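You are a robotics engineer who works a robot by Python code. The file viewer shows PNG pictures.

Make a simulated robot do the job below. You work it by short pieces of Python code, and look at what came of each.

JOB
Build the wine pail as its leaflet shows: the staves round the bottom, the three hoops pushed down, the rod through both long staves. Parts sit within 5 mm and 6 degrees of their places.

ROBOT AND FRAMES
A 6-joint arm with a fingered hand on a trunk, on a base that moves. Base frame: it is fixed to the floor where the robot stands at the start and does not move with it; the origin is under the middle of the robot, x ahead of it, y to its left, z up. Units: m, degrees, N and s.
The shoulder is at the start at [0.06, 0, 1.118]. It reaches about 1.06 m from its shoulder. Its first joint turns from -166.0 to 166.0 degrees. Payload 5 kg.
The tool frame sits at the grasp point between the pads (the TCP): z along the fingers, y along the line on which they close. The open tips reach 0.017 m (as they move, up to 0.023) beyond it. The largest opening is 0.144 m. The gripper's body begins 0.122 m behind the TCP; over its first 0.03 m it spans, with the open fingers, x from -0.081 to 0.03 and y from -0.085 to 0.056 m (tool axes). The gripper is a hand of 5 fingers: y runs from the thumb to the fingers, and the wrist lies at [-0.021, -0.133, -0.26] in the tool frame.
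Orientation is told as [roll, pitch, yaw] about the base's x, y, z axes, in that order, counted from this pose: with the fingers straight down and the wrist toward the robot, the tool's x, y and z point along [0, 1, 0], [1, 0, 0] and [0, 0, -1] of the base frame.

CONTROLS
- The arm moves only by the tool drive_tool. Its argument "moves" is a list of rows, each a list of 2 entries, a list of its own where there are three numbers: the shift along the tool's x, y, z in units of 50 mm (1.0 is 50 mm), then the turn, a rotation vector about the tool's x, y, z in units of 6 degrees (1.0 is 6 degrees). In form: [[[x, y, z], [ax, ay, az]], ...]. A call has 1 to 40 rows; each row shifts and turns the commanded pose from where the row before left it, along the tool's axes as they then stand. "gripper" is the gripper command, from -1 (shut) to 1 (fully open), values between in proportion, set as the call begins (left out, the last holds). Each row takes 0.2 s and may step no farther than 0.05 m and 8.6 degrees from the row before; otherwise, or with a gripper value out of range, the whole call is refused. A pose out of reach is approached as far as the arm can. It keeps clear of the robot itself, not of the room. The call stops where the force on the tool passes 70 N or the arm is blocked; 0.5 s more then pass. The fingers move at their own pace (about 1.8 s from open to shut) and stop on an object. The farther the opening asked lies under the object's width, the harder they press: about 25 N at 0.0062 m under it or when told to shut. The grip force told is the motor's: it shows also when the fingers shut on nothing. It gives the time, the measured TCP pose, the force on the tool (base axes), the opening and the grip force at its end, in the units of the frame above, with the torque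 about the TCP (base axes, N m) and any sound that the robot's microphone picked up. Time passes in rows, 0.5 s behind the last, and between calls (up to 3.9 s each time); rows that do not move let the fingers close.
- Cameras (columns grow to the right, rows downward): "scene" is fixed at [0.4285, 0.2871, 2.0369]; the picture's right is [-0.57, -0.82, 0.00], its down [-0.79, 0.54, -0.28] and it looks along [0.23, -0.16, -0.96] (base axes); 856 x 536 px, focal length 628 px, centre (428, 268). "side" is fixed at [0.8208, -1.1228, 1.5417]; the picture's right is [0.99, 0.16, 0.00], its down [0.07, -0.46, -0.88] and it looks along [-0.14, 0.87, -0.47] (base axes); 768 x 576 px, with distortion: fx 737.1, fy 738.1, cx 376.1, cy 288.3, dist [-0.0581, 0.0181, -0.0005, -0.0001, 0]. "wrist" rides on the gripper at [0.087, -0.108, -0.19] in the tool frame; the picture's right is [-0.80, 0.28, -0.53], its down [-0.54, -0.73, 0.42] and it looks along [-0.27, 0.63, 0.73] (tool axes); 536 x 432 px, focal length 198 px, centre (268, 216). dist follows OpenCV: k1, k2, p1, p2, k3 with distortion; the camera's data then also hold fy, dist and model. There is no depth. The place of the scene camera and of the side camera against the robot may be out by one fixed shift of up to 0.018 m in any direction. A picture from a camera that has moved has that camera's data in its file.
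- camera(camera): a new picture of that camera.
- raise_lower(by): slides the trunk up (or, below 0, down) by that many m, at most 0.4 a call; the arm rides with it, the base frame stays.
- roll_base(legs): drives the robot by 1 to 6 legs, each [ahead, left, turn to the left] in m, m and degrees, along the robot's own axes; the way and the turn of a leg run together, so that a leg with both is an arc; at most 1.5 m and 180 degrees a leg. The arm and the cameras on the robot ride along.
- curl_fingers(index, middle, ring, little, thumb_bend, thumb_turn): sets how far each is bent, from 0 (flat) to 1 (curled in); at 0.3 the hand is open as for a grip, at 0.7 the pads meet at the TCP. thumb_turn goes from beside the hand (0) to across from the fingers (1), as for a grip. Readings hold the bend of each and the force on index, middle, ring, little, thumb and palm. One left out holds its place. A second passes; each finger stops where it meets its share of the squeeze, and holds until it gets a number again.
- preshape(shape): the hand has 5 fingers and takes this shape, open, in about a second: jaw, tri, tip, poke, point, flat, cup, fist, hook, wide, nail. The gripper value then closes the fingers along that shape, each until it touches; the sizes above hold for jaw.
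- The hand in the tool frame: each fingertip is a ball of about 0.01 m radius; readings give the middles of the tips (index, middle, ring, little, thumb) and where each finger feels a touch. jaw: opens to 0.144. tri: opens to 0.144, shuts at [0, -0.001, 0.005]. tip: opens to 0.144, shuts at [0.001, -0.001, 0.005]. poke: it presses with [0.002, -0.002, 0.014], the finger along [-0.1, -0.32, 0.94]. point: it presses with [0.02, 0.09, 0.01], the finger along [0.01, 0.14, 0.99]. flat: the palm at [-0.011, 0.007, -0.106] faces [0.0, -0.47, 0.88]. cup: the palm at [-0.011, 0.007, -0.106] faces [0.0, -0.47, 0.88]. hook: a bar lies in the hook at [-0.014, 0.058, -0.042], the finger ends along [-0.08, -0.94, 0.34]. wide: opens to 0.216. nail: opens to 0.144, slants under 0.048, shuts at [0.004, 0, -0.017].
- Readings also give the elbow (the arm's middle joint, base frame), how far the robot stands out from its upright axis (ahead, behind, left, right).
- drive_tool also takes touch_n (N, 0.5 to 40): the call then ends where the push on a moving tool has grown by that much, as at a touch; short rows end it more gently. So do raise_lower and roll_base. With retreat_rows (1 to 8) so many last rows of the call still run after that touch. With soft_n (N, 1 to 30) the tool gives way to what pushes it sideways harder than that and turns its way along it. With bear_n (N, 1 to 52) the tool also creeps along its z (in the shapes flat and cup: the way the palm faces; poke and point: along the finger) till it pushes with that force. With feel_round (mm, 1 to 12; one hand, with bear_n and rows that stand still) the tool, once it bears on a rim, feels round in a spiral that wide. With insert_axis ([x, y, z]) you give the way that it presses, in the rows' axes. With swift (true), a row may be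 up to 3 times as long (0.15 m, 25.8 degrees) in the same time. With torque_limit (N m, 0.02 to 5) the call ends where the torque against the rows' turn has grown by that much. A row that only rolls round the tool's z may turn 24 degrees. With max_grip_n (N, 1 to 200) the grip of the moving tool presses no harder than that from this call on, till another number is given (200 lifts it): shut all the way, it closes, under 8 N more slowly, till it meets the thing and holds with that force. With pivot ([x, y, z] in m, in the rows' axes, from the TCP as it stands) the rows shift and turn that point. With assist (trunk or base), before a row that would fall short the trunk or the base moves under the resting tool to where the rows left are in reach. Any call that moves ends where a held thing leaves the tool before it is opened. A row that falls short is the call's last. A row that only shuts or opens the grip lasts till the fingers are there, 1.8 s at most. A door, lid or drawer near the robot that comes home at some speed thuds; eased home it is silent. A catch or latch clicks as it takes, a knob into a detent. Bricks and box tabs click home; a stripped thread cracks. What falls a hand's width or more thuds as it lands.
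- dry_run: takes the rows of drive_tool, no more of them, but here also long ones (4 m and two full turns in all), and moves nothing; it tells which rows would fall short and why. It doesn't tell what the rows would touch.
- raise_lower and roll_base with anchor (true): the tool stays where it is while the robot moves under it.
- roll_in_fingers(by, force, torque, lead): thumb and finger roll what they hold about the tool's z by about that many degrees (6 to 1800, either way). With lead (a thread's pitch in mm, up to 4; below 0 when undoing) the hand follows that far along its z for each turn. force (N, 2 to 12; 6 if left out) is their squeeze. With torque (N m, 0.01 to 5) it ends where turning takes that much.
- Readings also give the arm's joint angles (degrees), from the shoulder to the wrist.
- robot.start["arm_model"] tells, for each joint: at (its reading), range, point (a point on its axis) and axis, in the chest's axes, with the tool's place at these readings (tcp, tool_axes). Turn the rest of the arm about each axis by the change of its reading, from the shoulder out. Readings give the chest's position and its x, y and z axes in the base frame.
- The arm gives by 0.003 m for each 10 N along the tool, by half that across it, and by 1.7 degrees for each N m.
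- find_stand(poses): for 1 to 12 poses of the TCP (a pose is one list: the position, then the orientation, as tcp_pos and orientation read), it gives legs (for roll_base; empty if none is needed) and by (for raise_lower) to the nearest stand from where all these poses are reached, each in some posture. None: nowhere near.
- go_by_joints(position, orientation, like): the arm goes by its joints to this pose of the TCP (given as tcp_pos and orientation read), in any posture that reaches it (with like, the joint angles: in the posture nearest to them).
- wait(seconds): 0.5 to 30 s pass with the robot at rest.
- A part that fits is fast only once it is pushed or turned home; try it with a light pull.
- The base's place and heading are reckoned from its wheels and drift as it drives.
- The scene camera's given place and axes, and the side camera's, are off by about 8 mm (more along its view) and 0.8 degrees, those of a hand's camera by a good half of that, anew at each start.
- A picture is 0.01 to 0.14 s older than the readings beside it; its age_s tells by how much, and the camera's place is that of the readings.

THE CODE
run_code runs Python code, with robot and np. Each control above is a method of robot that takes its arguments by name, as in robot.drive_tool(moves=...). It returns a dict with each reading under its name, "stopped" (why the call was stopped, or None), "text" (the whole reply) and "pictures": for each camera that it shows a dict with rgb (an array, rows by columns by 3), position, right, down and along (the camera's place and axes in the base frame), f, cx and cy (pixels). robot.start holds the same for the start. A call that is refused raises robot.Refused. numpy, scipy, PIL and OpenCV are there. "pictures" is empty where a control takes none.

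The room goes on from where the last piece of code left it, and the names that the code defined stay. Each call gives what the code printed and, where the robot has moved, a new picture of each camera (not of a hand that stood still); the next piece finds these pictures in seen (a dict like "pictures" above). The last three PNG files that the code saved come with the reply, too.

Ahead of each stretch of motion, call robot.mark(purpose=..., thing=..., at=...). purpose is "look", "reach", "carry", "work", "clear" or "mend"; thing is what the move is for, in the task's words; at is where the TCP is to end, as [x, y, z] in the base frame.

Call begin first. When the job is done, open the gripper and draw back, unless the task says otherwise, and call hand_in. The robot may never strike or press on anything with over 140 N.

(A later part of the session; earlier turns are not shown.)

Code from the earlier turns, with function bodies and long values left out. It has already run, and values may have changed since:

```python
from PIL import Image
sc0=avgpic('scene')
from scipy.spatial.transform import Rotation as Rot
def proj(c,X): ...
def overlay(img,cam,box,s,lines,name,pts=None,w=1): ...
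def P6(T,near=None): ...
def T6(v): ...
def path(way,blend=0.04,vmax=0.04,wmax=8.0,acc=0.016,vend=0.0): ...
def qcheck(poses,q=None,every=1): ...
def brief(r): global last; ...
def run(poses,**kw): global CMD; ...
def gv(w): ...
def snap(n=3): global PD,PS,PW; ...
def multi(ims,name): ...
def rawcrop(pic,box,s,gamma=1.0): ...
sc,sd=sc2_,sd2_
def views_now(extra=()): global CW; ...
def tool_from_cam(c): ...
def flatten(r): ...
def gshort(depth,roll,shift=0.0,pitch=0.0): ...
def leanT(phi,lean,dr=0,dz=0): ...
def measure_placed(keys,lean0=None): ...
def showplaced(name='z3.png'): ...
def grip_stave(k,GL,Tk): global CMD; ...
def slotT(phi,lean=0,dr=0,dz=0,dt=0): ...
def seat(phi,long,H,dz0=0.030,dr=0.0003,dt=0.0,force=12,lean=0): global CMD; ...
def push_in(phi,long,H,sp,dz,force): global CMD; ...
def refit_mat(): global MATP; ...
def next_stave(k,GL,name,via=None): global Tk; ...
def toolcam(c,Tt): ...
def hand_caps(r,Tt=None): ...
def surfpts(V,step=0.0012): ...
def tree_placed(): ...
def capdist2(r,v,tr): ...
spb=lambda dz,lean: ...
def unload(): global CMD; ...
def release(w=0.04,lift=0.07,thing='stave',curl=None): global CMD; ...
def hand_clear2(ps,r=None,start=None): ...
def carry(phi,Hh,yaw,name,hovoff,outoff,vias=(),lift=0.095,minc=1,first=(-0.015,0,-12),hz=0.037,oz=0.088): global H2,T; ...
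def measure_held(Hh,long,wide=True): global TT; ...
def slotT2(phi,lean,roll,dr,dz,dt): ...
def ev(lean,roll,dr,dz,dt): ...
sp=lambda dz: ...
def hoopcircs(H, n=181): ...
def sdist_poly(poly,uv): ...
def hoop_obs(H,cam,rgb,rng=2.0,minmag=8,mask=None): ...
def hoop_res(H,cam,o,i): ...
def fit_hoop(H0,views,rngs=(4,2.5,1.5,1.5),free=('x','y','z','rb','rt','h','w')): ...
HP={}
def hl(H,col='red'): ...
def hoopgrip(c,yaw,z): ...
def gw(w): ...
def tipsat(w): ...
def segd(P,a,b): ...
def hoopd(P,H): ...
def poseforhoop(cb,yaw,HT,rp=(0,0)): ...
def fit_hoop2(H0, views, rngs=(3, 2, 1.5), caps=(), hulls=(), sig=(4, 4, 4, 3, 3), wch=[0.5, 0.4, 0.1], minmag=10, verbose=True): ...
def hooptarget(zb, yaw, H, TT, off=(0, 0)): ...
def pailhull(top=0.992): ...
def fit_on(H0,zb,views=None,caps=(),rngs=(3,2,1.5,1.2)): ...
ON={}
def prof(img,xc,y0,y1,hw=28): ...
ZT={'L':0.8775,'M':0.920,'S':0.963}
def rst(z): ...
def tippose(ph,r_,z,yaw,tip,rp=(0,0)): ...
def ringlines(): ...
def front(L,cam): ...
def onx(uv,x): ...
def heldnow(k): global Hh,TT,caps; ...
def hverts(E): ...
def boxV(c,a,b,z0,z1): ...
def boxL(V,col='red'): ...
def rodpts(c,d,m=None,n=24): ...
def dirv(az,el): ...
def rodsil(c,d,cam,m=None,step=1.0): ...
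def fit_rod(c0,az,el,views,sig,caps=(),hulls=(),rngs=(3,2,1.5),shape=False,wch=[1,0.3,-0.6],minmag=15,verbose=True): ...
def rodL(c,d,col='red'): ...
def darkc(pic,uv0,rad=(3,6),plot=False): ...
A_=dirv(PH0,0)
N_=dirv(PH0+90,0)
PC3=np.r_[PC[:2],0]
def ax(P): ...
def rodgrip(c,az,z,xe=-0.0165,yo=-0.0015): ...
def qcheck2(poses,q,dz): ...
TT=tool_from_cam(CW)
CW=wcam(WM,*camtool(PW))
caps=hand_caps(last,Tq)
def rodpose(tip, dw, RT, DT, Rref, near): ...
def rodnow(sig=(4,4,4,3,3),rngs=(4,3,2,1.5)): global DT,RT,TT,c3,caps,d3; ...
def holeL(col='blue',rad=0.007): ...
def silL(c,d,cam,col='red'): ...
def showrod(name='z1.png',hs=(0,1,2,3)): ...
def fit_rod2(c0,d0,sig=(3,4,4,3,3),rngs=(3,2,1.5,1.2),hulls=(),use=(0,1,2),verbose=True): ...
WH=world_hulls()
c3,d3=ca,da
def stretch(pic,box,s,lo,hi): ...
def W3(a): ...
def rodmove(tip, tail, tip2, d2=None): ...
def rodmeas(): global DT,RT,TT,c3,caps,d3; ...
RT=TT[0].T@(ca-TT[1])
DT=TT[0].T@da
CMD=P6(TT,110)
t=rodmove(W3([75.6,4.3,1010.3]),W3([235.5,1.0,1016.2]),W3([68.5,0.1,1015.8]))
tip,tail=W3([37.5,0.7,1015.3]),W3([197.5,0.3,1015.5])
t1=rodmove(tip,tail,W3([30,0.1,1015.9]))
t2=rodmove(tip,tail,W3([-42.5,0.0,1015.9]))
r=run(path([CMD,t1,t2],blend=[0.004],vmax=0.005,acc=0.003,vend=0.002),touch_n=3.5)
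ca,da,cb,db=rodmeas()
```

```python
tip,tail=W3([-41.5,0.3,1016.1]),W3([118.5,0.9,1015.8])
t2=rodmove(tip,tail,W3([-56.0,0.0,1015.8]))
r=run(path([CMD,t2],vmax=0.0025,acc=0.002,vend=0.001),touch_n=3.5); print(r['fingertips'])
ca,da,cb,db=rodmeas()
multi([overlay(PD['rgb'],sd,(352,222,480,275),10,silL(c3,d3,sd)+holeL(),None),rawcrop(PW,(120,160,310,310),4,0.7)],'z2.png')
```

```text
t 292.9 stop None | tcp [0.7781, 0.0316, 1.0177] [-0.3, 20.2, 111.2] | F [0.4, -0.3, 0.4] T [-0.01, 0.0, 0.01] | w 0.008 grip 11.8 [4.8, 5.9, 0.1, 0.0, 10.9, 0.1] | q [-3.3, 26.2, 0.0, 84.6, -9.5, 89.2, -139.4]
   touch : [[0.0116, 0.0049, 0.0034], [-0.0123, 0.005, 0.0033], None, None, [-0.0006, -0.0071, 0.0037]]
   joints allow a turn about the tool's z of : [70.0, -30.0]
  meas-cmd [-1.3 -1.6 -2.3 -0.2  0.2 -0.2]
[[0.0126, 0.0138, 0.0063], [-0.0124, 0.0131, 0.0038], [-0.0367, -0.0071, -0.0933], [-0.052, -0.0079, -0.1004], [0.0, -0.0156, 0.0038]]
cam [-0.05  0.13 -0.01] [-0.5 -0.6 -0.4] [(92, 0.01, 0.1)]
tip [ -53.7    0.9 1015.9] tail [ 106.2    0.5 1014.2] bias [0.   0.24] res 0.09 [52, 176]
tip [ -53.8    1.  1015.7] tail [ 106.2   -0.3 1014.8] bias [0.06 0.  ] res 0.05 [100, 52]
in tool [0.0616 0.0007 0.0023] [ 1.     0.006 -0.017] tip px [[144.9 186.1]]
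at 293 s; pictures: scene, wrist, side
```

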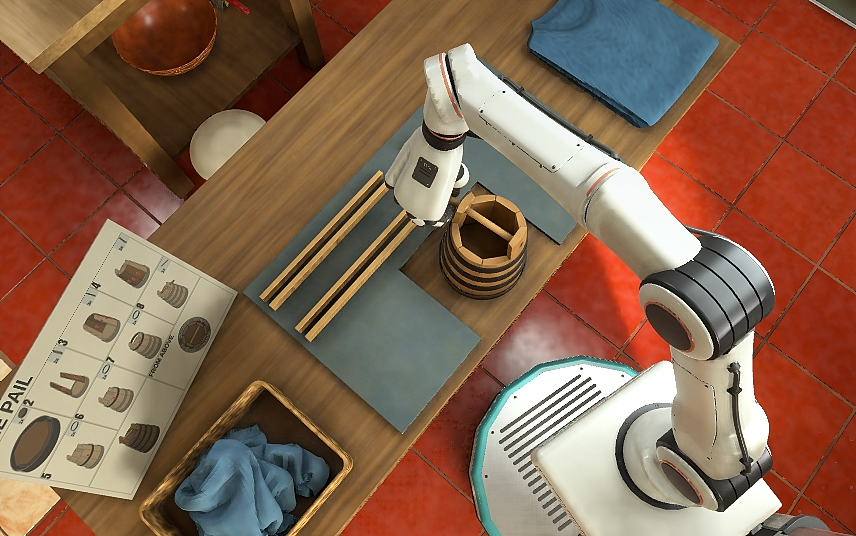

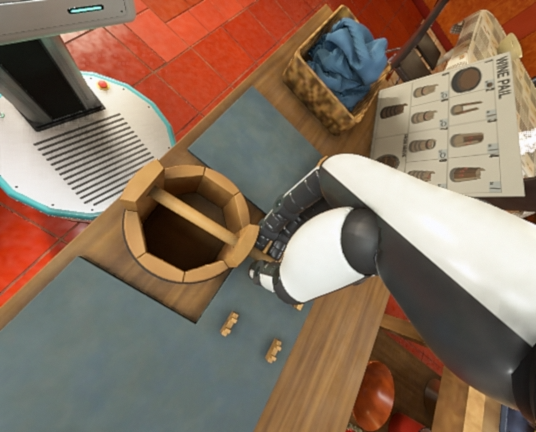

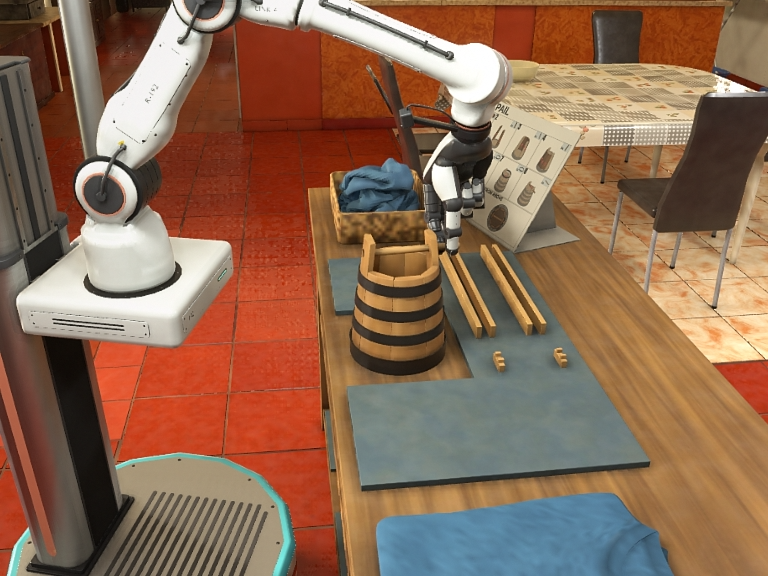

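```python
R,p=T6(CMD); Tnow=TT
# work in the measured frame: tool pose TT with the 1 mm camera offset taken out
CMD=P6((TT[0],TT[1]+ (cb-ca)),111); R,p=T6(CMD)
ix=np.array([0.012,0.0215,0.0056]); print('index now',ax(p+R@np.array(last['fingertips'][0])),'tail',ax(cb-db*0.08))
def ixpose(a): return np.r_[W3(a)-R@ix,CMD[3:]]
back=CMD+np.r_[A_*0.044,0,0,0]; behind=ixpose([121,0,1015]); 
robot.mark(purpose='reach',thing='rod',at=list(behind[:3]))
ps=np.r_[[CMD,CMD],path([CMD,back,behind],blend=[0.012],vmax=0.015,acc=0.006,vend=0.003)]
print([tuple(ax(v[:3]+R@ix)) for v in ps][1:])
r=run(ps,gripper=gv(0.023)); print(r['fingertips'])
snap(4); vs=views_now(); TT=tool_from_cam(CW); caps=hand_caps(last,TT)
ca,da=fit_rod2(cb,db,hulls=WH,use=(1,2)); cb,db=fit_rod2(cb,db,hulls=WH,use=(0,1)); c3,d3=cb,db
ix=np.array(r['fingertips'][0]); q=TT[1]+TT[0]@ix; print('index',ax(q))
multi([overlay(PD['rgb'],sd,(352,222,490,275),9,silL(c3,d3,sd)+holeL(),None,[([q],'lime')]),overlay(PW['rgb'],CW,(170,200,310,310),5,silL(ca,da,CW),None,[([q],'lime')])],'z2.png')
```

```text
index now [  75.2   11.7 1007.2] tail [ 106.2   -0.3 1014.8]
[(np.float64(75.7), np.float64(19.1), np.float64(1005.2)), (np.float64(79.3), np.float64(19.1), np.float64(1005.2)), (np.float64(88.7), np.float64(19.1), np.float64(1005.2)), (np.float64(103.4), np.float64(19.1), np.float64(1005.2)), (np.float64(117.3), np.float64(16.1), np.float64(1006.7)), (np.float64(120.6), np.float64(5.8), np.float64(1012.0)), (np.float64(121.0), np.float64(0.0), np.float64(1015.0))]
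t 295.7 stop None | tcp [0.8284, 0.0296, 1.0273] [-0.2, 20.0, 111.2] | F [0.3, 0.2, 0.5] T [-0.02, 0.0, 0.0] | w 0.022 grip 0.0 [0.0, 0.0, 0.0, 0.1, 0.1, 0.0] | q [-2.8, 34.1, 0.0, 71.0, -12.8, 96.4, -141.3]
   joints allow a turn about the tool's z of : [70.0, -20.0]
  meas-cmd [-0.7 -0.3 -0.4 -0.  -0.  -0.1]
[[0.0119, 0.0204, 0.0058], [-0.0127, 0.0221, 0.0066], [-0.0349, -0.01, -0.0791], [-0.0516, -0.011, -0.0877], [0.0006, -0.0221, 0.0032]]
cam [-0.04  0.13 -0.02] [-0.4 -0.8 -0.5] [(103, 0.03, 0.12)]
tip [ -54.5    0.  1016.6] tail [ 105.4    2.4 1012.4] bias [-0.    0.15] res 0.13 [68, 242]
tip [ -56.9    0.6 1016.2] tail [ 103.     0.5 1013.4] bias [0.02 0.  ] res 0.16 [146, 67]
index [ 120.    -1.1 1015. ]
at 296 s; pictures: scene, wrist, side, z2.png
```

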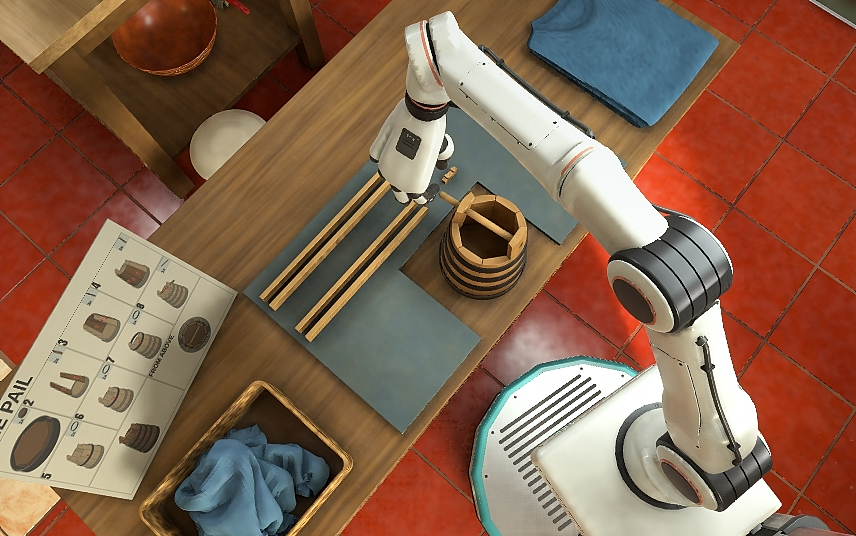

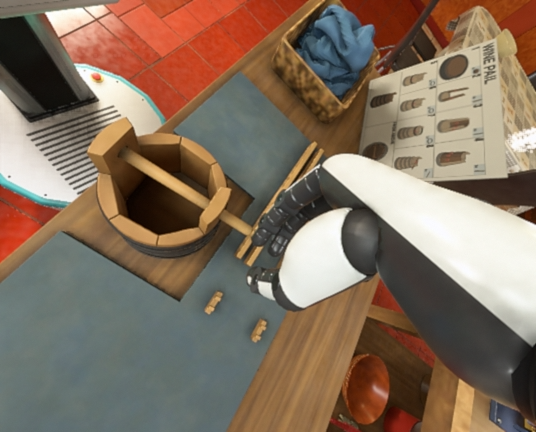

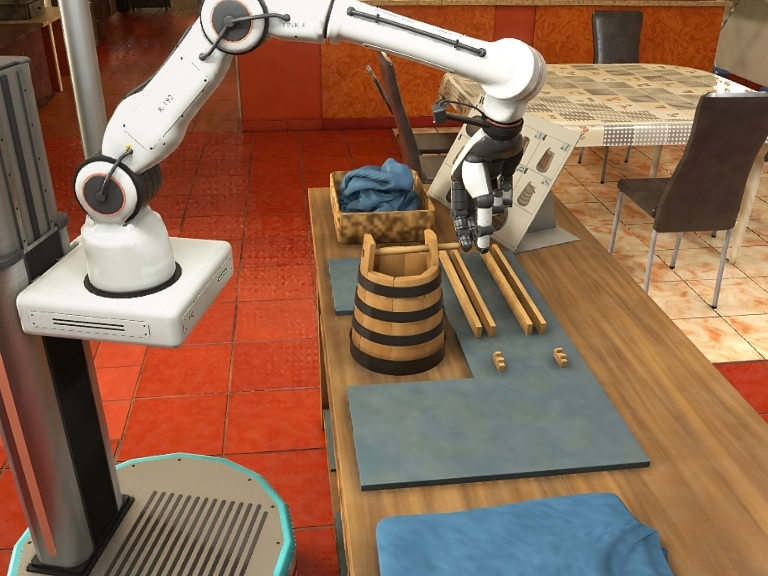

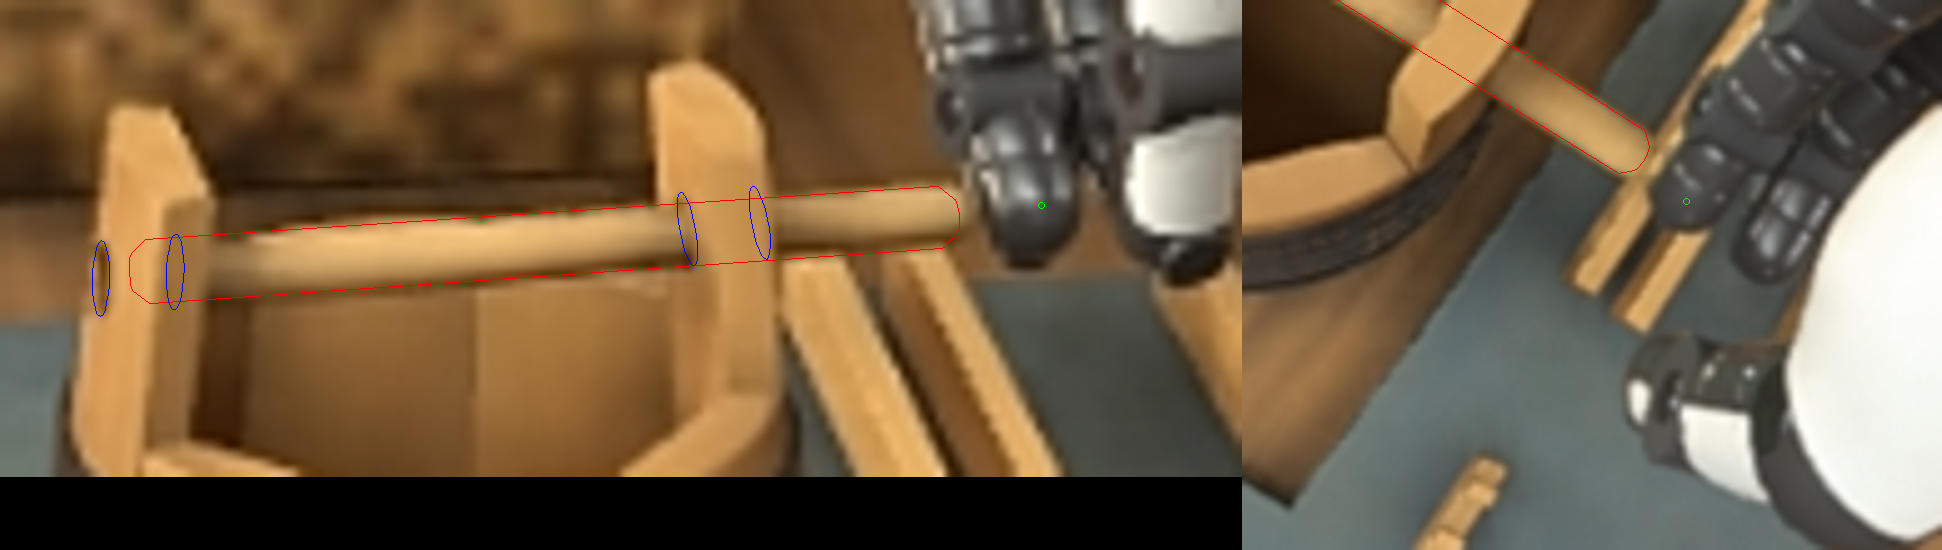

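```python
a=CMD+np.r_[-A_*0.003+N_*0.0015+[0,0,-0.0005],0,0,0]; b=a+np.r_[-A_*0.024+[0,0,0.0005],0,0,0]
robot.mark(purpose='work',thing='rod',at=list(b[:3]-A_*0.0015))
r=run(path([CMD,a,b],blend=[0.002],vmax=0.004,acc=0.002,vend=0.001),touch_n=4); print(r['fingertips'])
snap(6); vs=views_now(); TT=tool_from_cam(CW); caps=hand_caps(last,TT)
c0=W3([2,0.3,1015]); ca,da=fit_rod2(c0,-A_,hulls=WH,use=(1,2)); cb,db=fit_rod2(c0,-A_,hulls=WH,use=(0,1)); c3,d3=cb,db
multi([overlay(PD['rgb'],sd,(342,222,472,275),9,silL(c3,d3,sd)+holeL(),None),overlay(PS['rgb'],sc,(440,185,540,265),7,silL(c3,d3,sc),None),overlay(PW['rgb'],CW,(110,150,290,290),4,silL(ca,da,CW),None)],'z2.png')
```

```text
t 297.9 stop None | tcp [0.8006, 0.0202, 1.0265] [-0.4, 20.1, 111.2] | F [0.3, -0.4, 0.2] T [0.02, 0.0, -0.04] | w 0.022 grip 0.1 [0.0, 0.0, 0.0, 0.0, 0.0, 0.1] | q [-2.2, 29.4, 0.0, 78.3, -11.5, 93.3, -141.3]
   joints allow a turn about the tool's z of : [70.0, -30.0]
  meas-cmd [-2.7 -1.5 -1.2 -0.2  0.1 -0.1]
[[0.0119, 0.0204, 0.0058], [-0.0127, 0.0221, 0.0066], [-0.0349, -0.01, -0.0791], [-0.0516, -0.011, -0.0877], [0.0006, -0.0221, 0.0032]]
cam [-0.09  0.15 -0.03] [-0.5 -0.9  0.3] [(105, 0.04, 0.1)]
tip [ -76.6   -1.4 1016.7] tail [  83.3    2.2 1012.8] bias [0.   0.17] res 0.09 [60, 212]
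tip [ -79.7   -1.3 1016.1] tail [  80.2    0.9 1013.6] bias [0.09 0.  ] res 0.09 [138, 62]
at 298 s; pictures: scene, wrist, side
```

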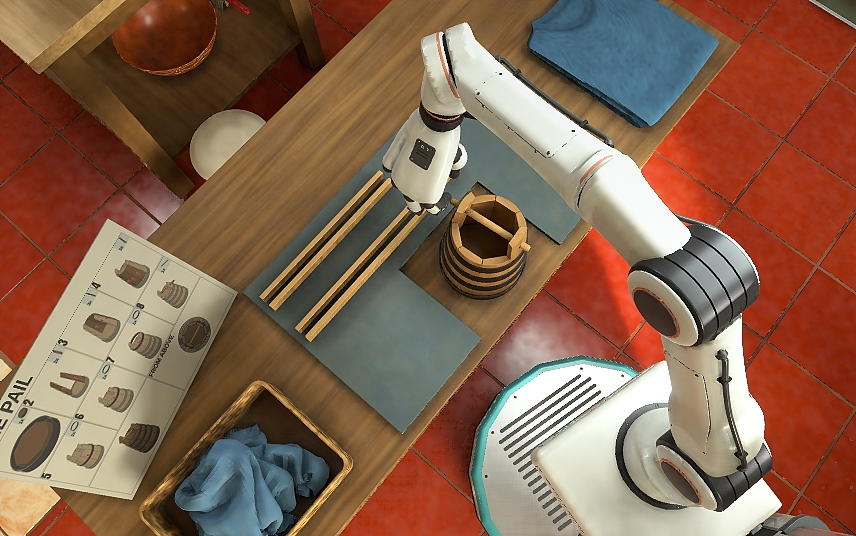

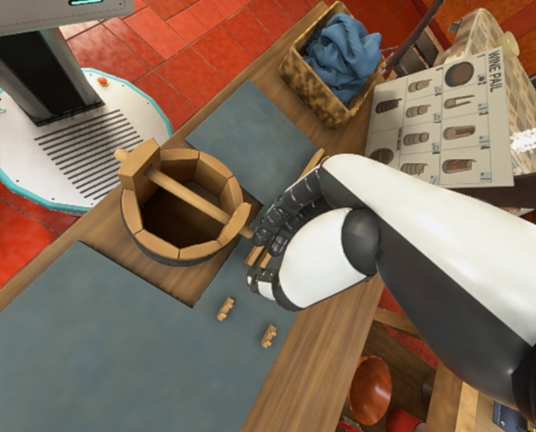

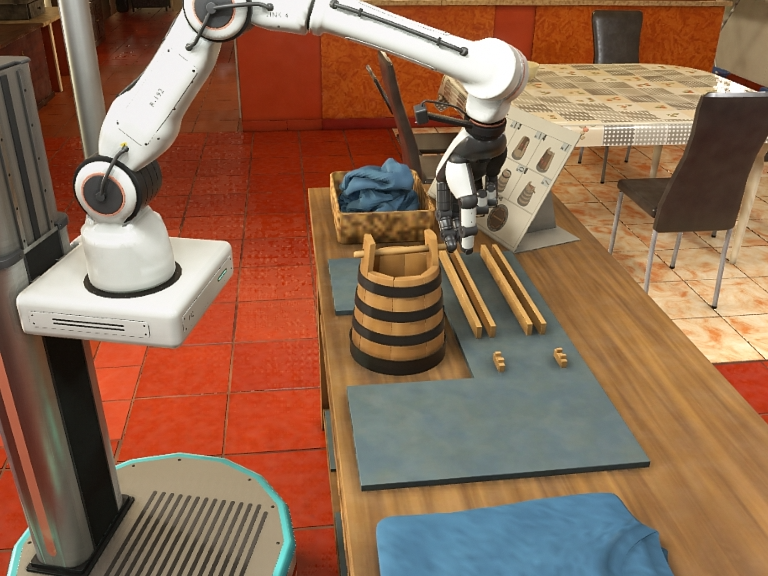

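View /workdir/runs/start0/z2.png

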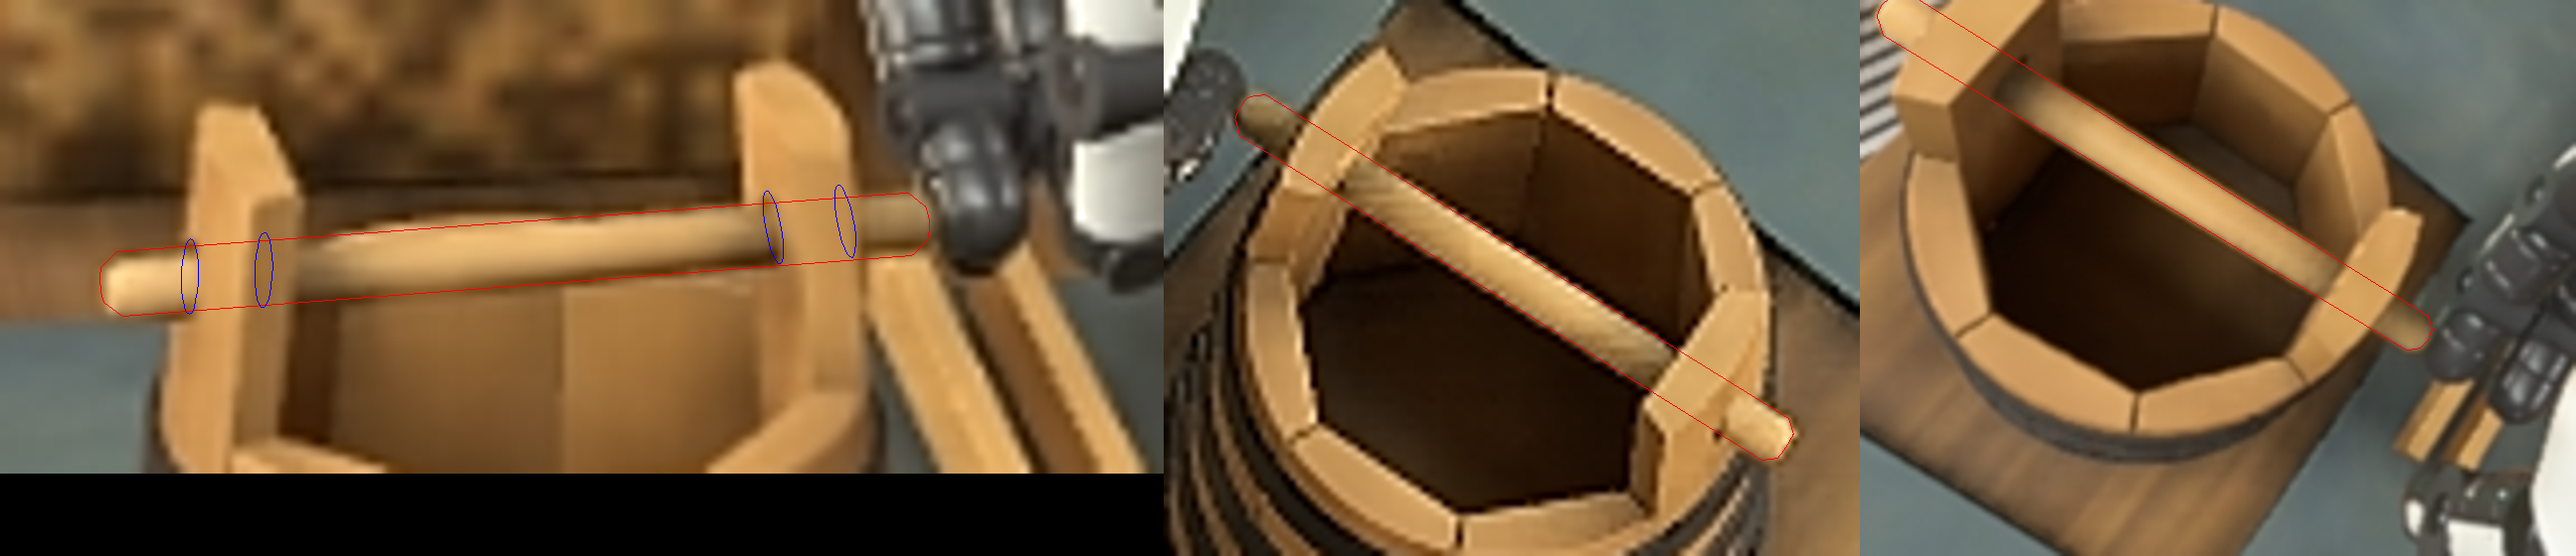

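```python
end=np.r_[0.80,-0.14,1.17,0,10,90]
ps=path([CMD,CMD+np.r_[A_*0.035+[0,0,0.005],0,0,0],CMD+np.r_[A_*0.035+[0,-0.02,0.12],0,-3,-5],end],blend=[0.02,0.05],vmax=0.035,acc=0.01); qcheck(ps); hand_clear2(ps)
robot.mark(purpose='clear',thing='rod',at=list(end[:3]))
r=run(ps,gripper=1,max_grip_n=200)
snap(8); vs=views_now(); TT=tool_from_cam(CW); caps=hand_caps(last,TT)
for k in 'LMS': ON[k]=fit_on(HP[k],ZT[k]-0.001,caps=caps)
cb,db=fit_rod2(c3,d3,hulls=WH,use=(0,1))
multi([rawcrop(PD,(335,215,465,385),5),rawcrop(PS,(425,175,545,310),6),rawcrop(PS,(110,410,170,470),10).rotate(-62,resample=Image.BICUBIC)],'z1.png')
multi([Image.fromarray(sc0['rgb']),Image.fromarray(PS['rgb'])],'z2.png')
```

```text
q min [  -3.   31.    0.   54.  -20.   95. -149.] max [  18.   36.    0.   76.  -12.  125. -141.] maxstep [4. 2. 0. 6. 2. 6. 1.] err 0.0
hand [ 23  34  49  59  71  88 101 109 122 138 149 155] ix1
t 301.2 stop None | tcp [0.7978, -0.1389, 1.1705] [-0.4, 9.9, 90.2] | F [-0.4, -0.1, -0.3] T [-0.03, -0.01, -0.02] | w 0.1376 grip 0.2 [0.0, 0.1, 0.0, 0.0, 0.0, 0.1] | q [18.3, 31.4, 0.0, 56.8, -17.0, 123.7, -149.1]
   joints allow a turn about the tool's z of : [220.0, -10.0]
  meas-cmd [-2.2  1.1  0.5 -0.4 -0.1  0.2]
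cam [ 0.1   0.03 -0.13] [-0.6 -0.3  0.7] [(161, 0.05, 0.15)]
hoop c-PC [0.  0.6] zb 0.8763 tilt 0.76 low side at -48.0 res 0.13 [57, 58, 75, 76, 49, 51]
hoop c-PC [-0.   0.7] zb 0.9192 tilt 0.8 low side at -46.0 res 0.15 [59, 59, 74, 76, 52, 54]
hoop c-PC [-0.1  0.4] zb 0.9622 tilt 0.61 low side at 1.0 res 0.15 [60, 61, 75, 76, 55, 56]
tip [ -79.8   -1.3 1016. ] tail [  80.1    0.9 1013.7] bias [0.08 0.  ] res 0.09 [154, 62]
at 304 s; pictures: scene, wrist, side, z1.png, z2.png
```

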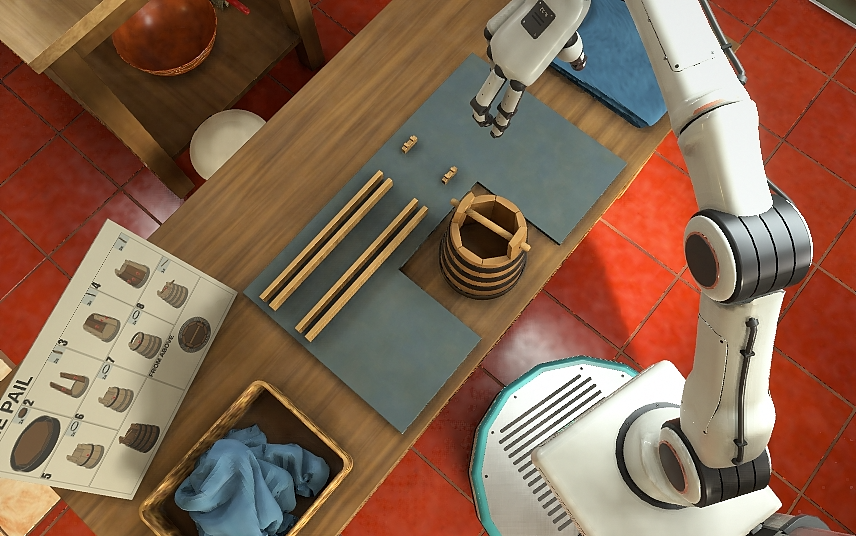

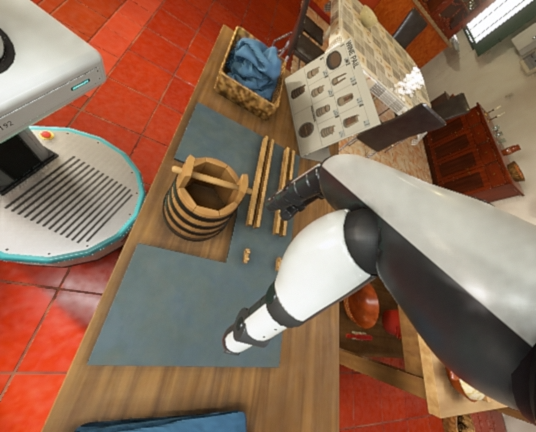

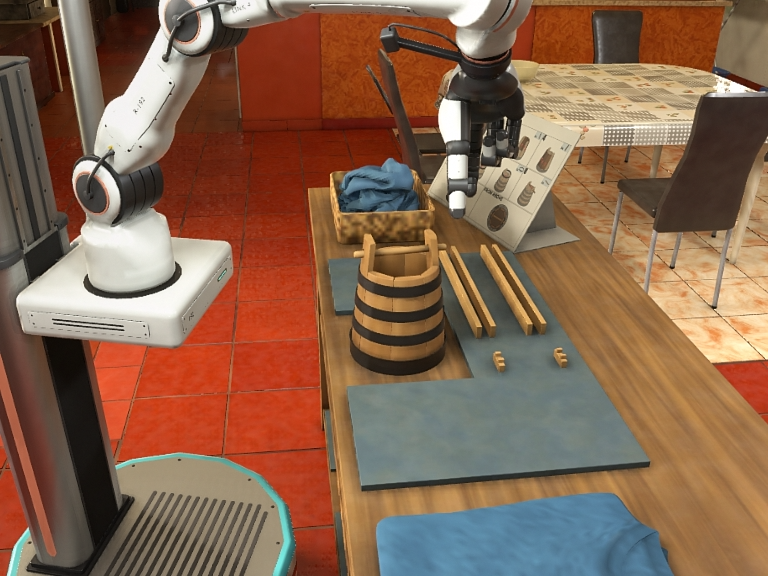

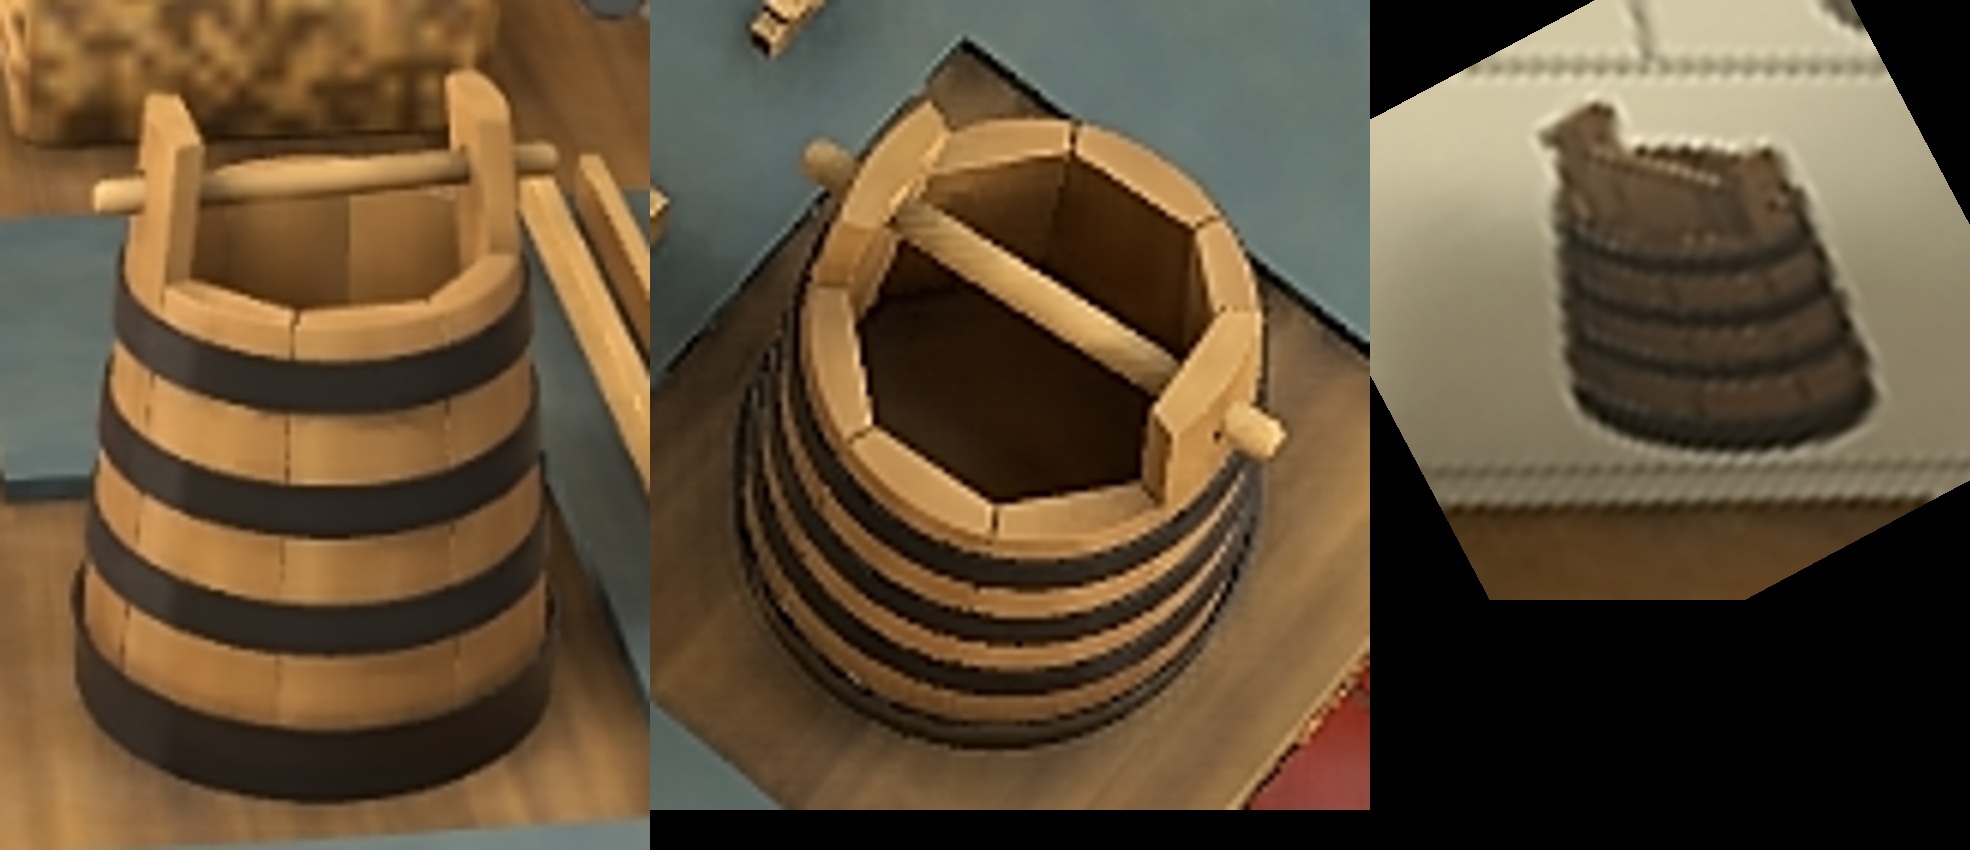

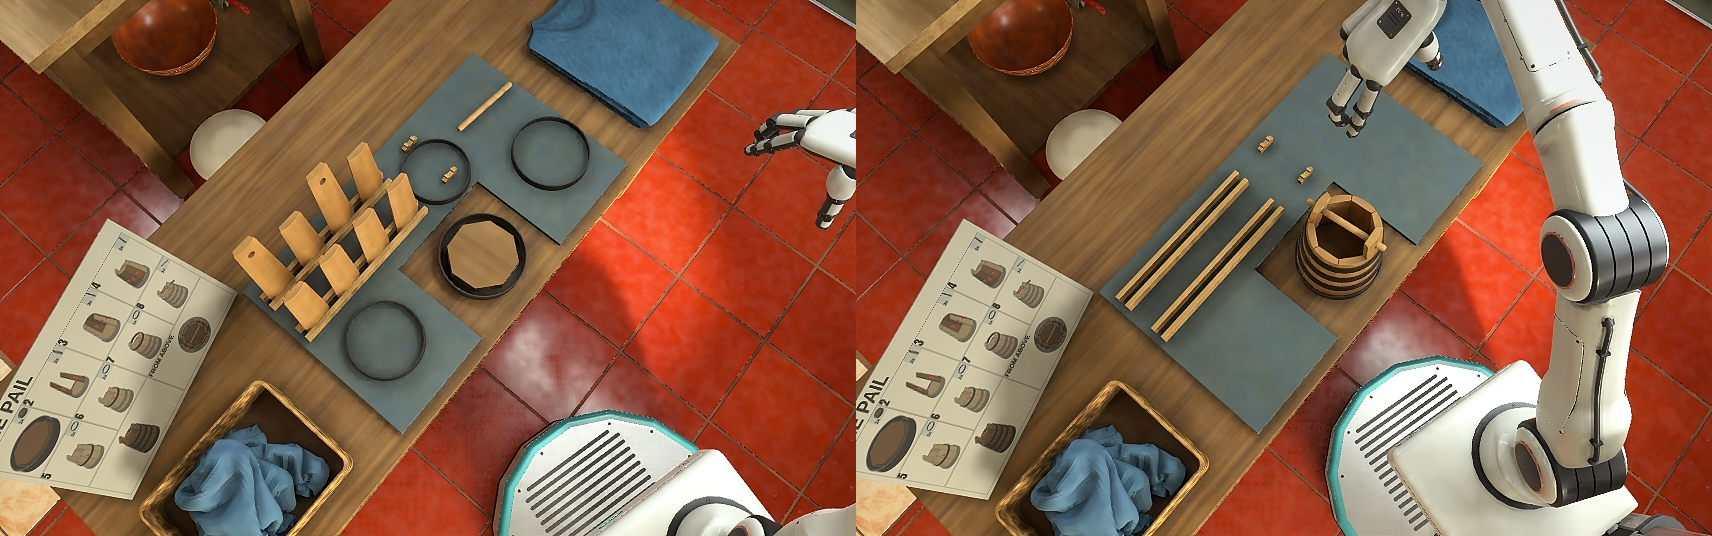

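Request:
hand_in()

```text
Handed in.
```

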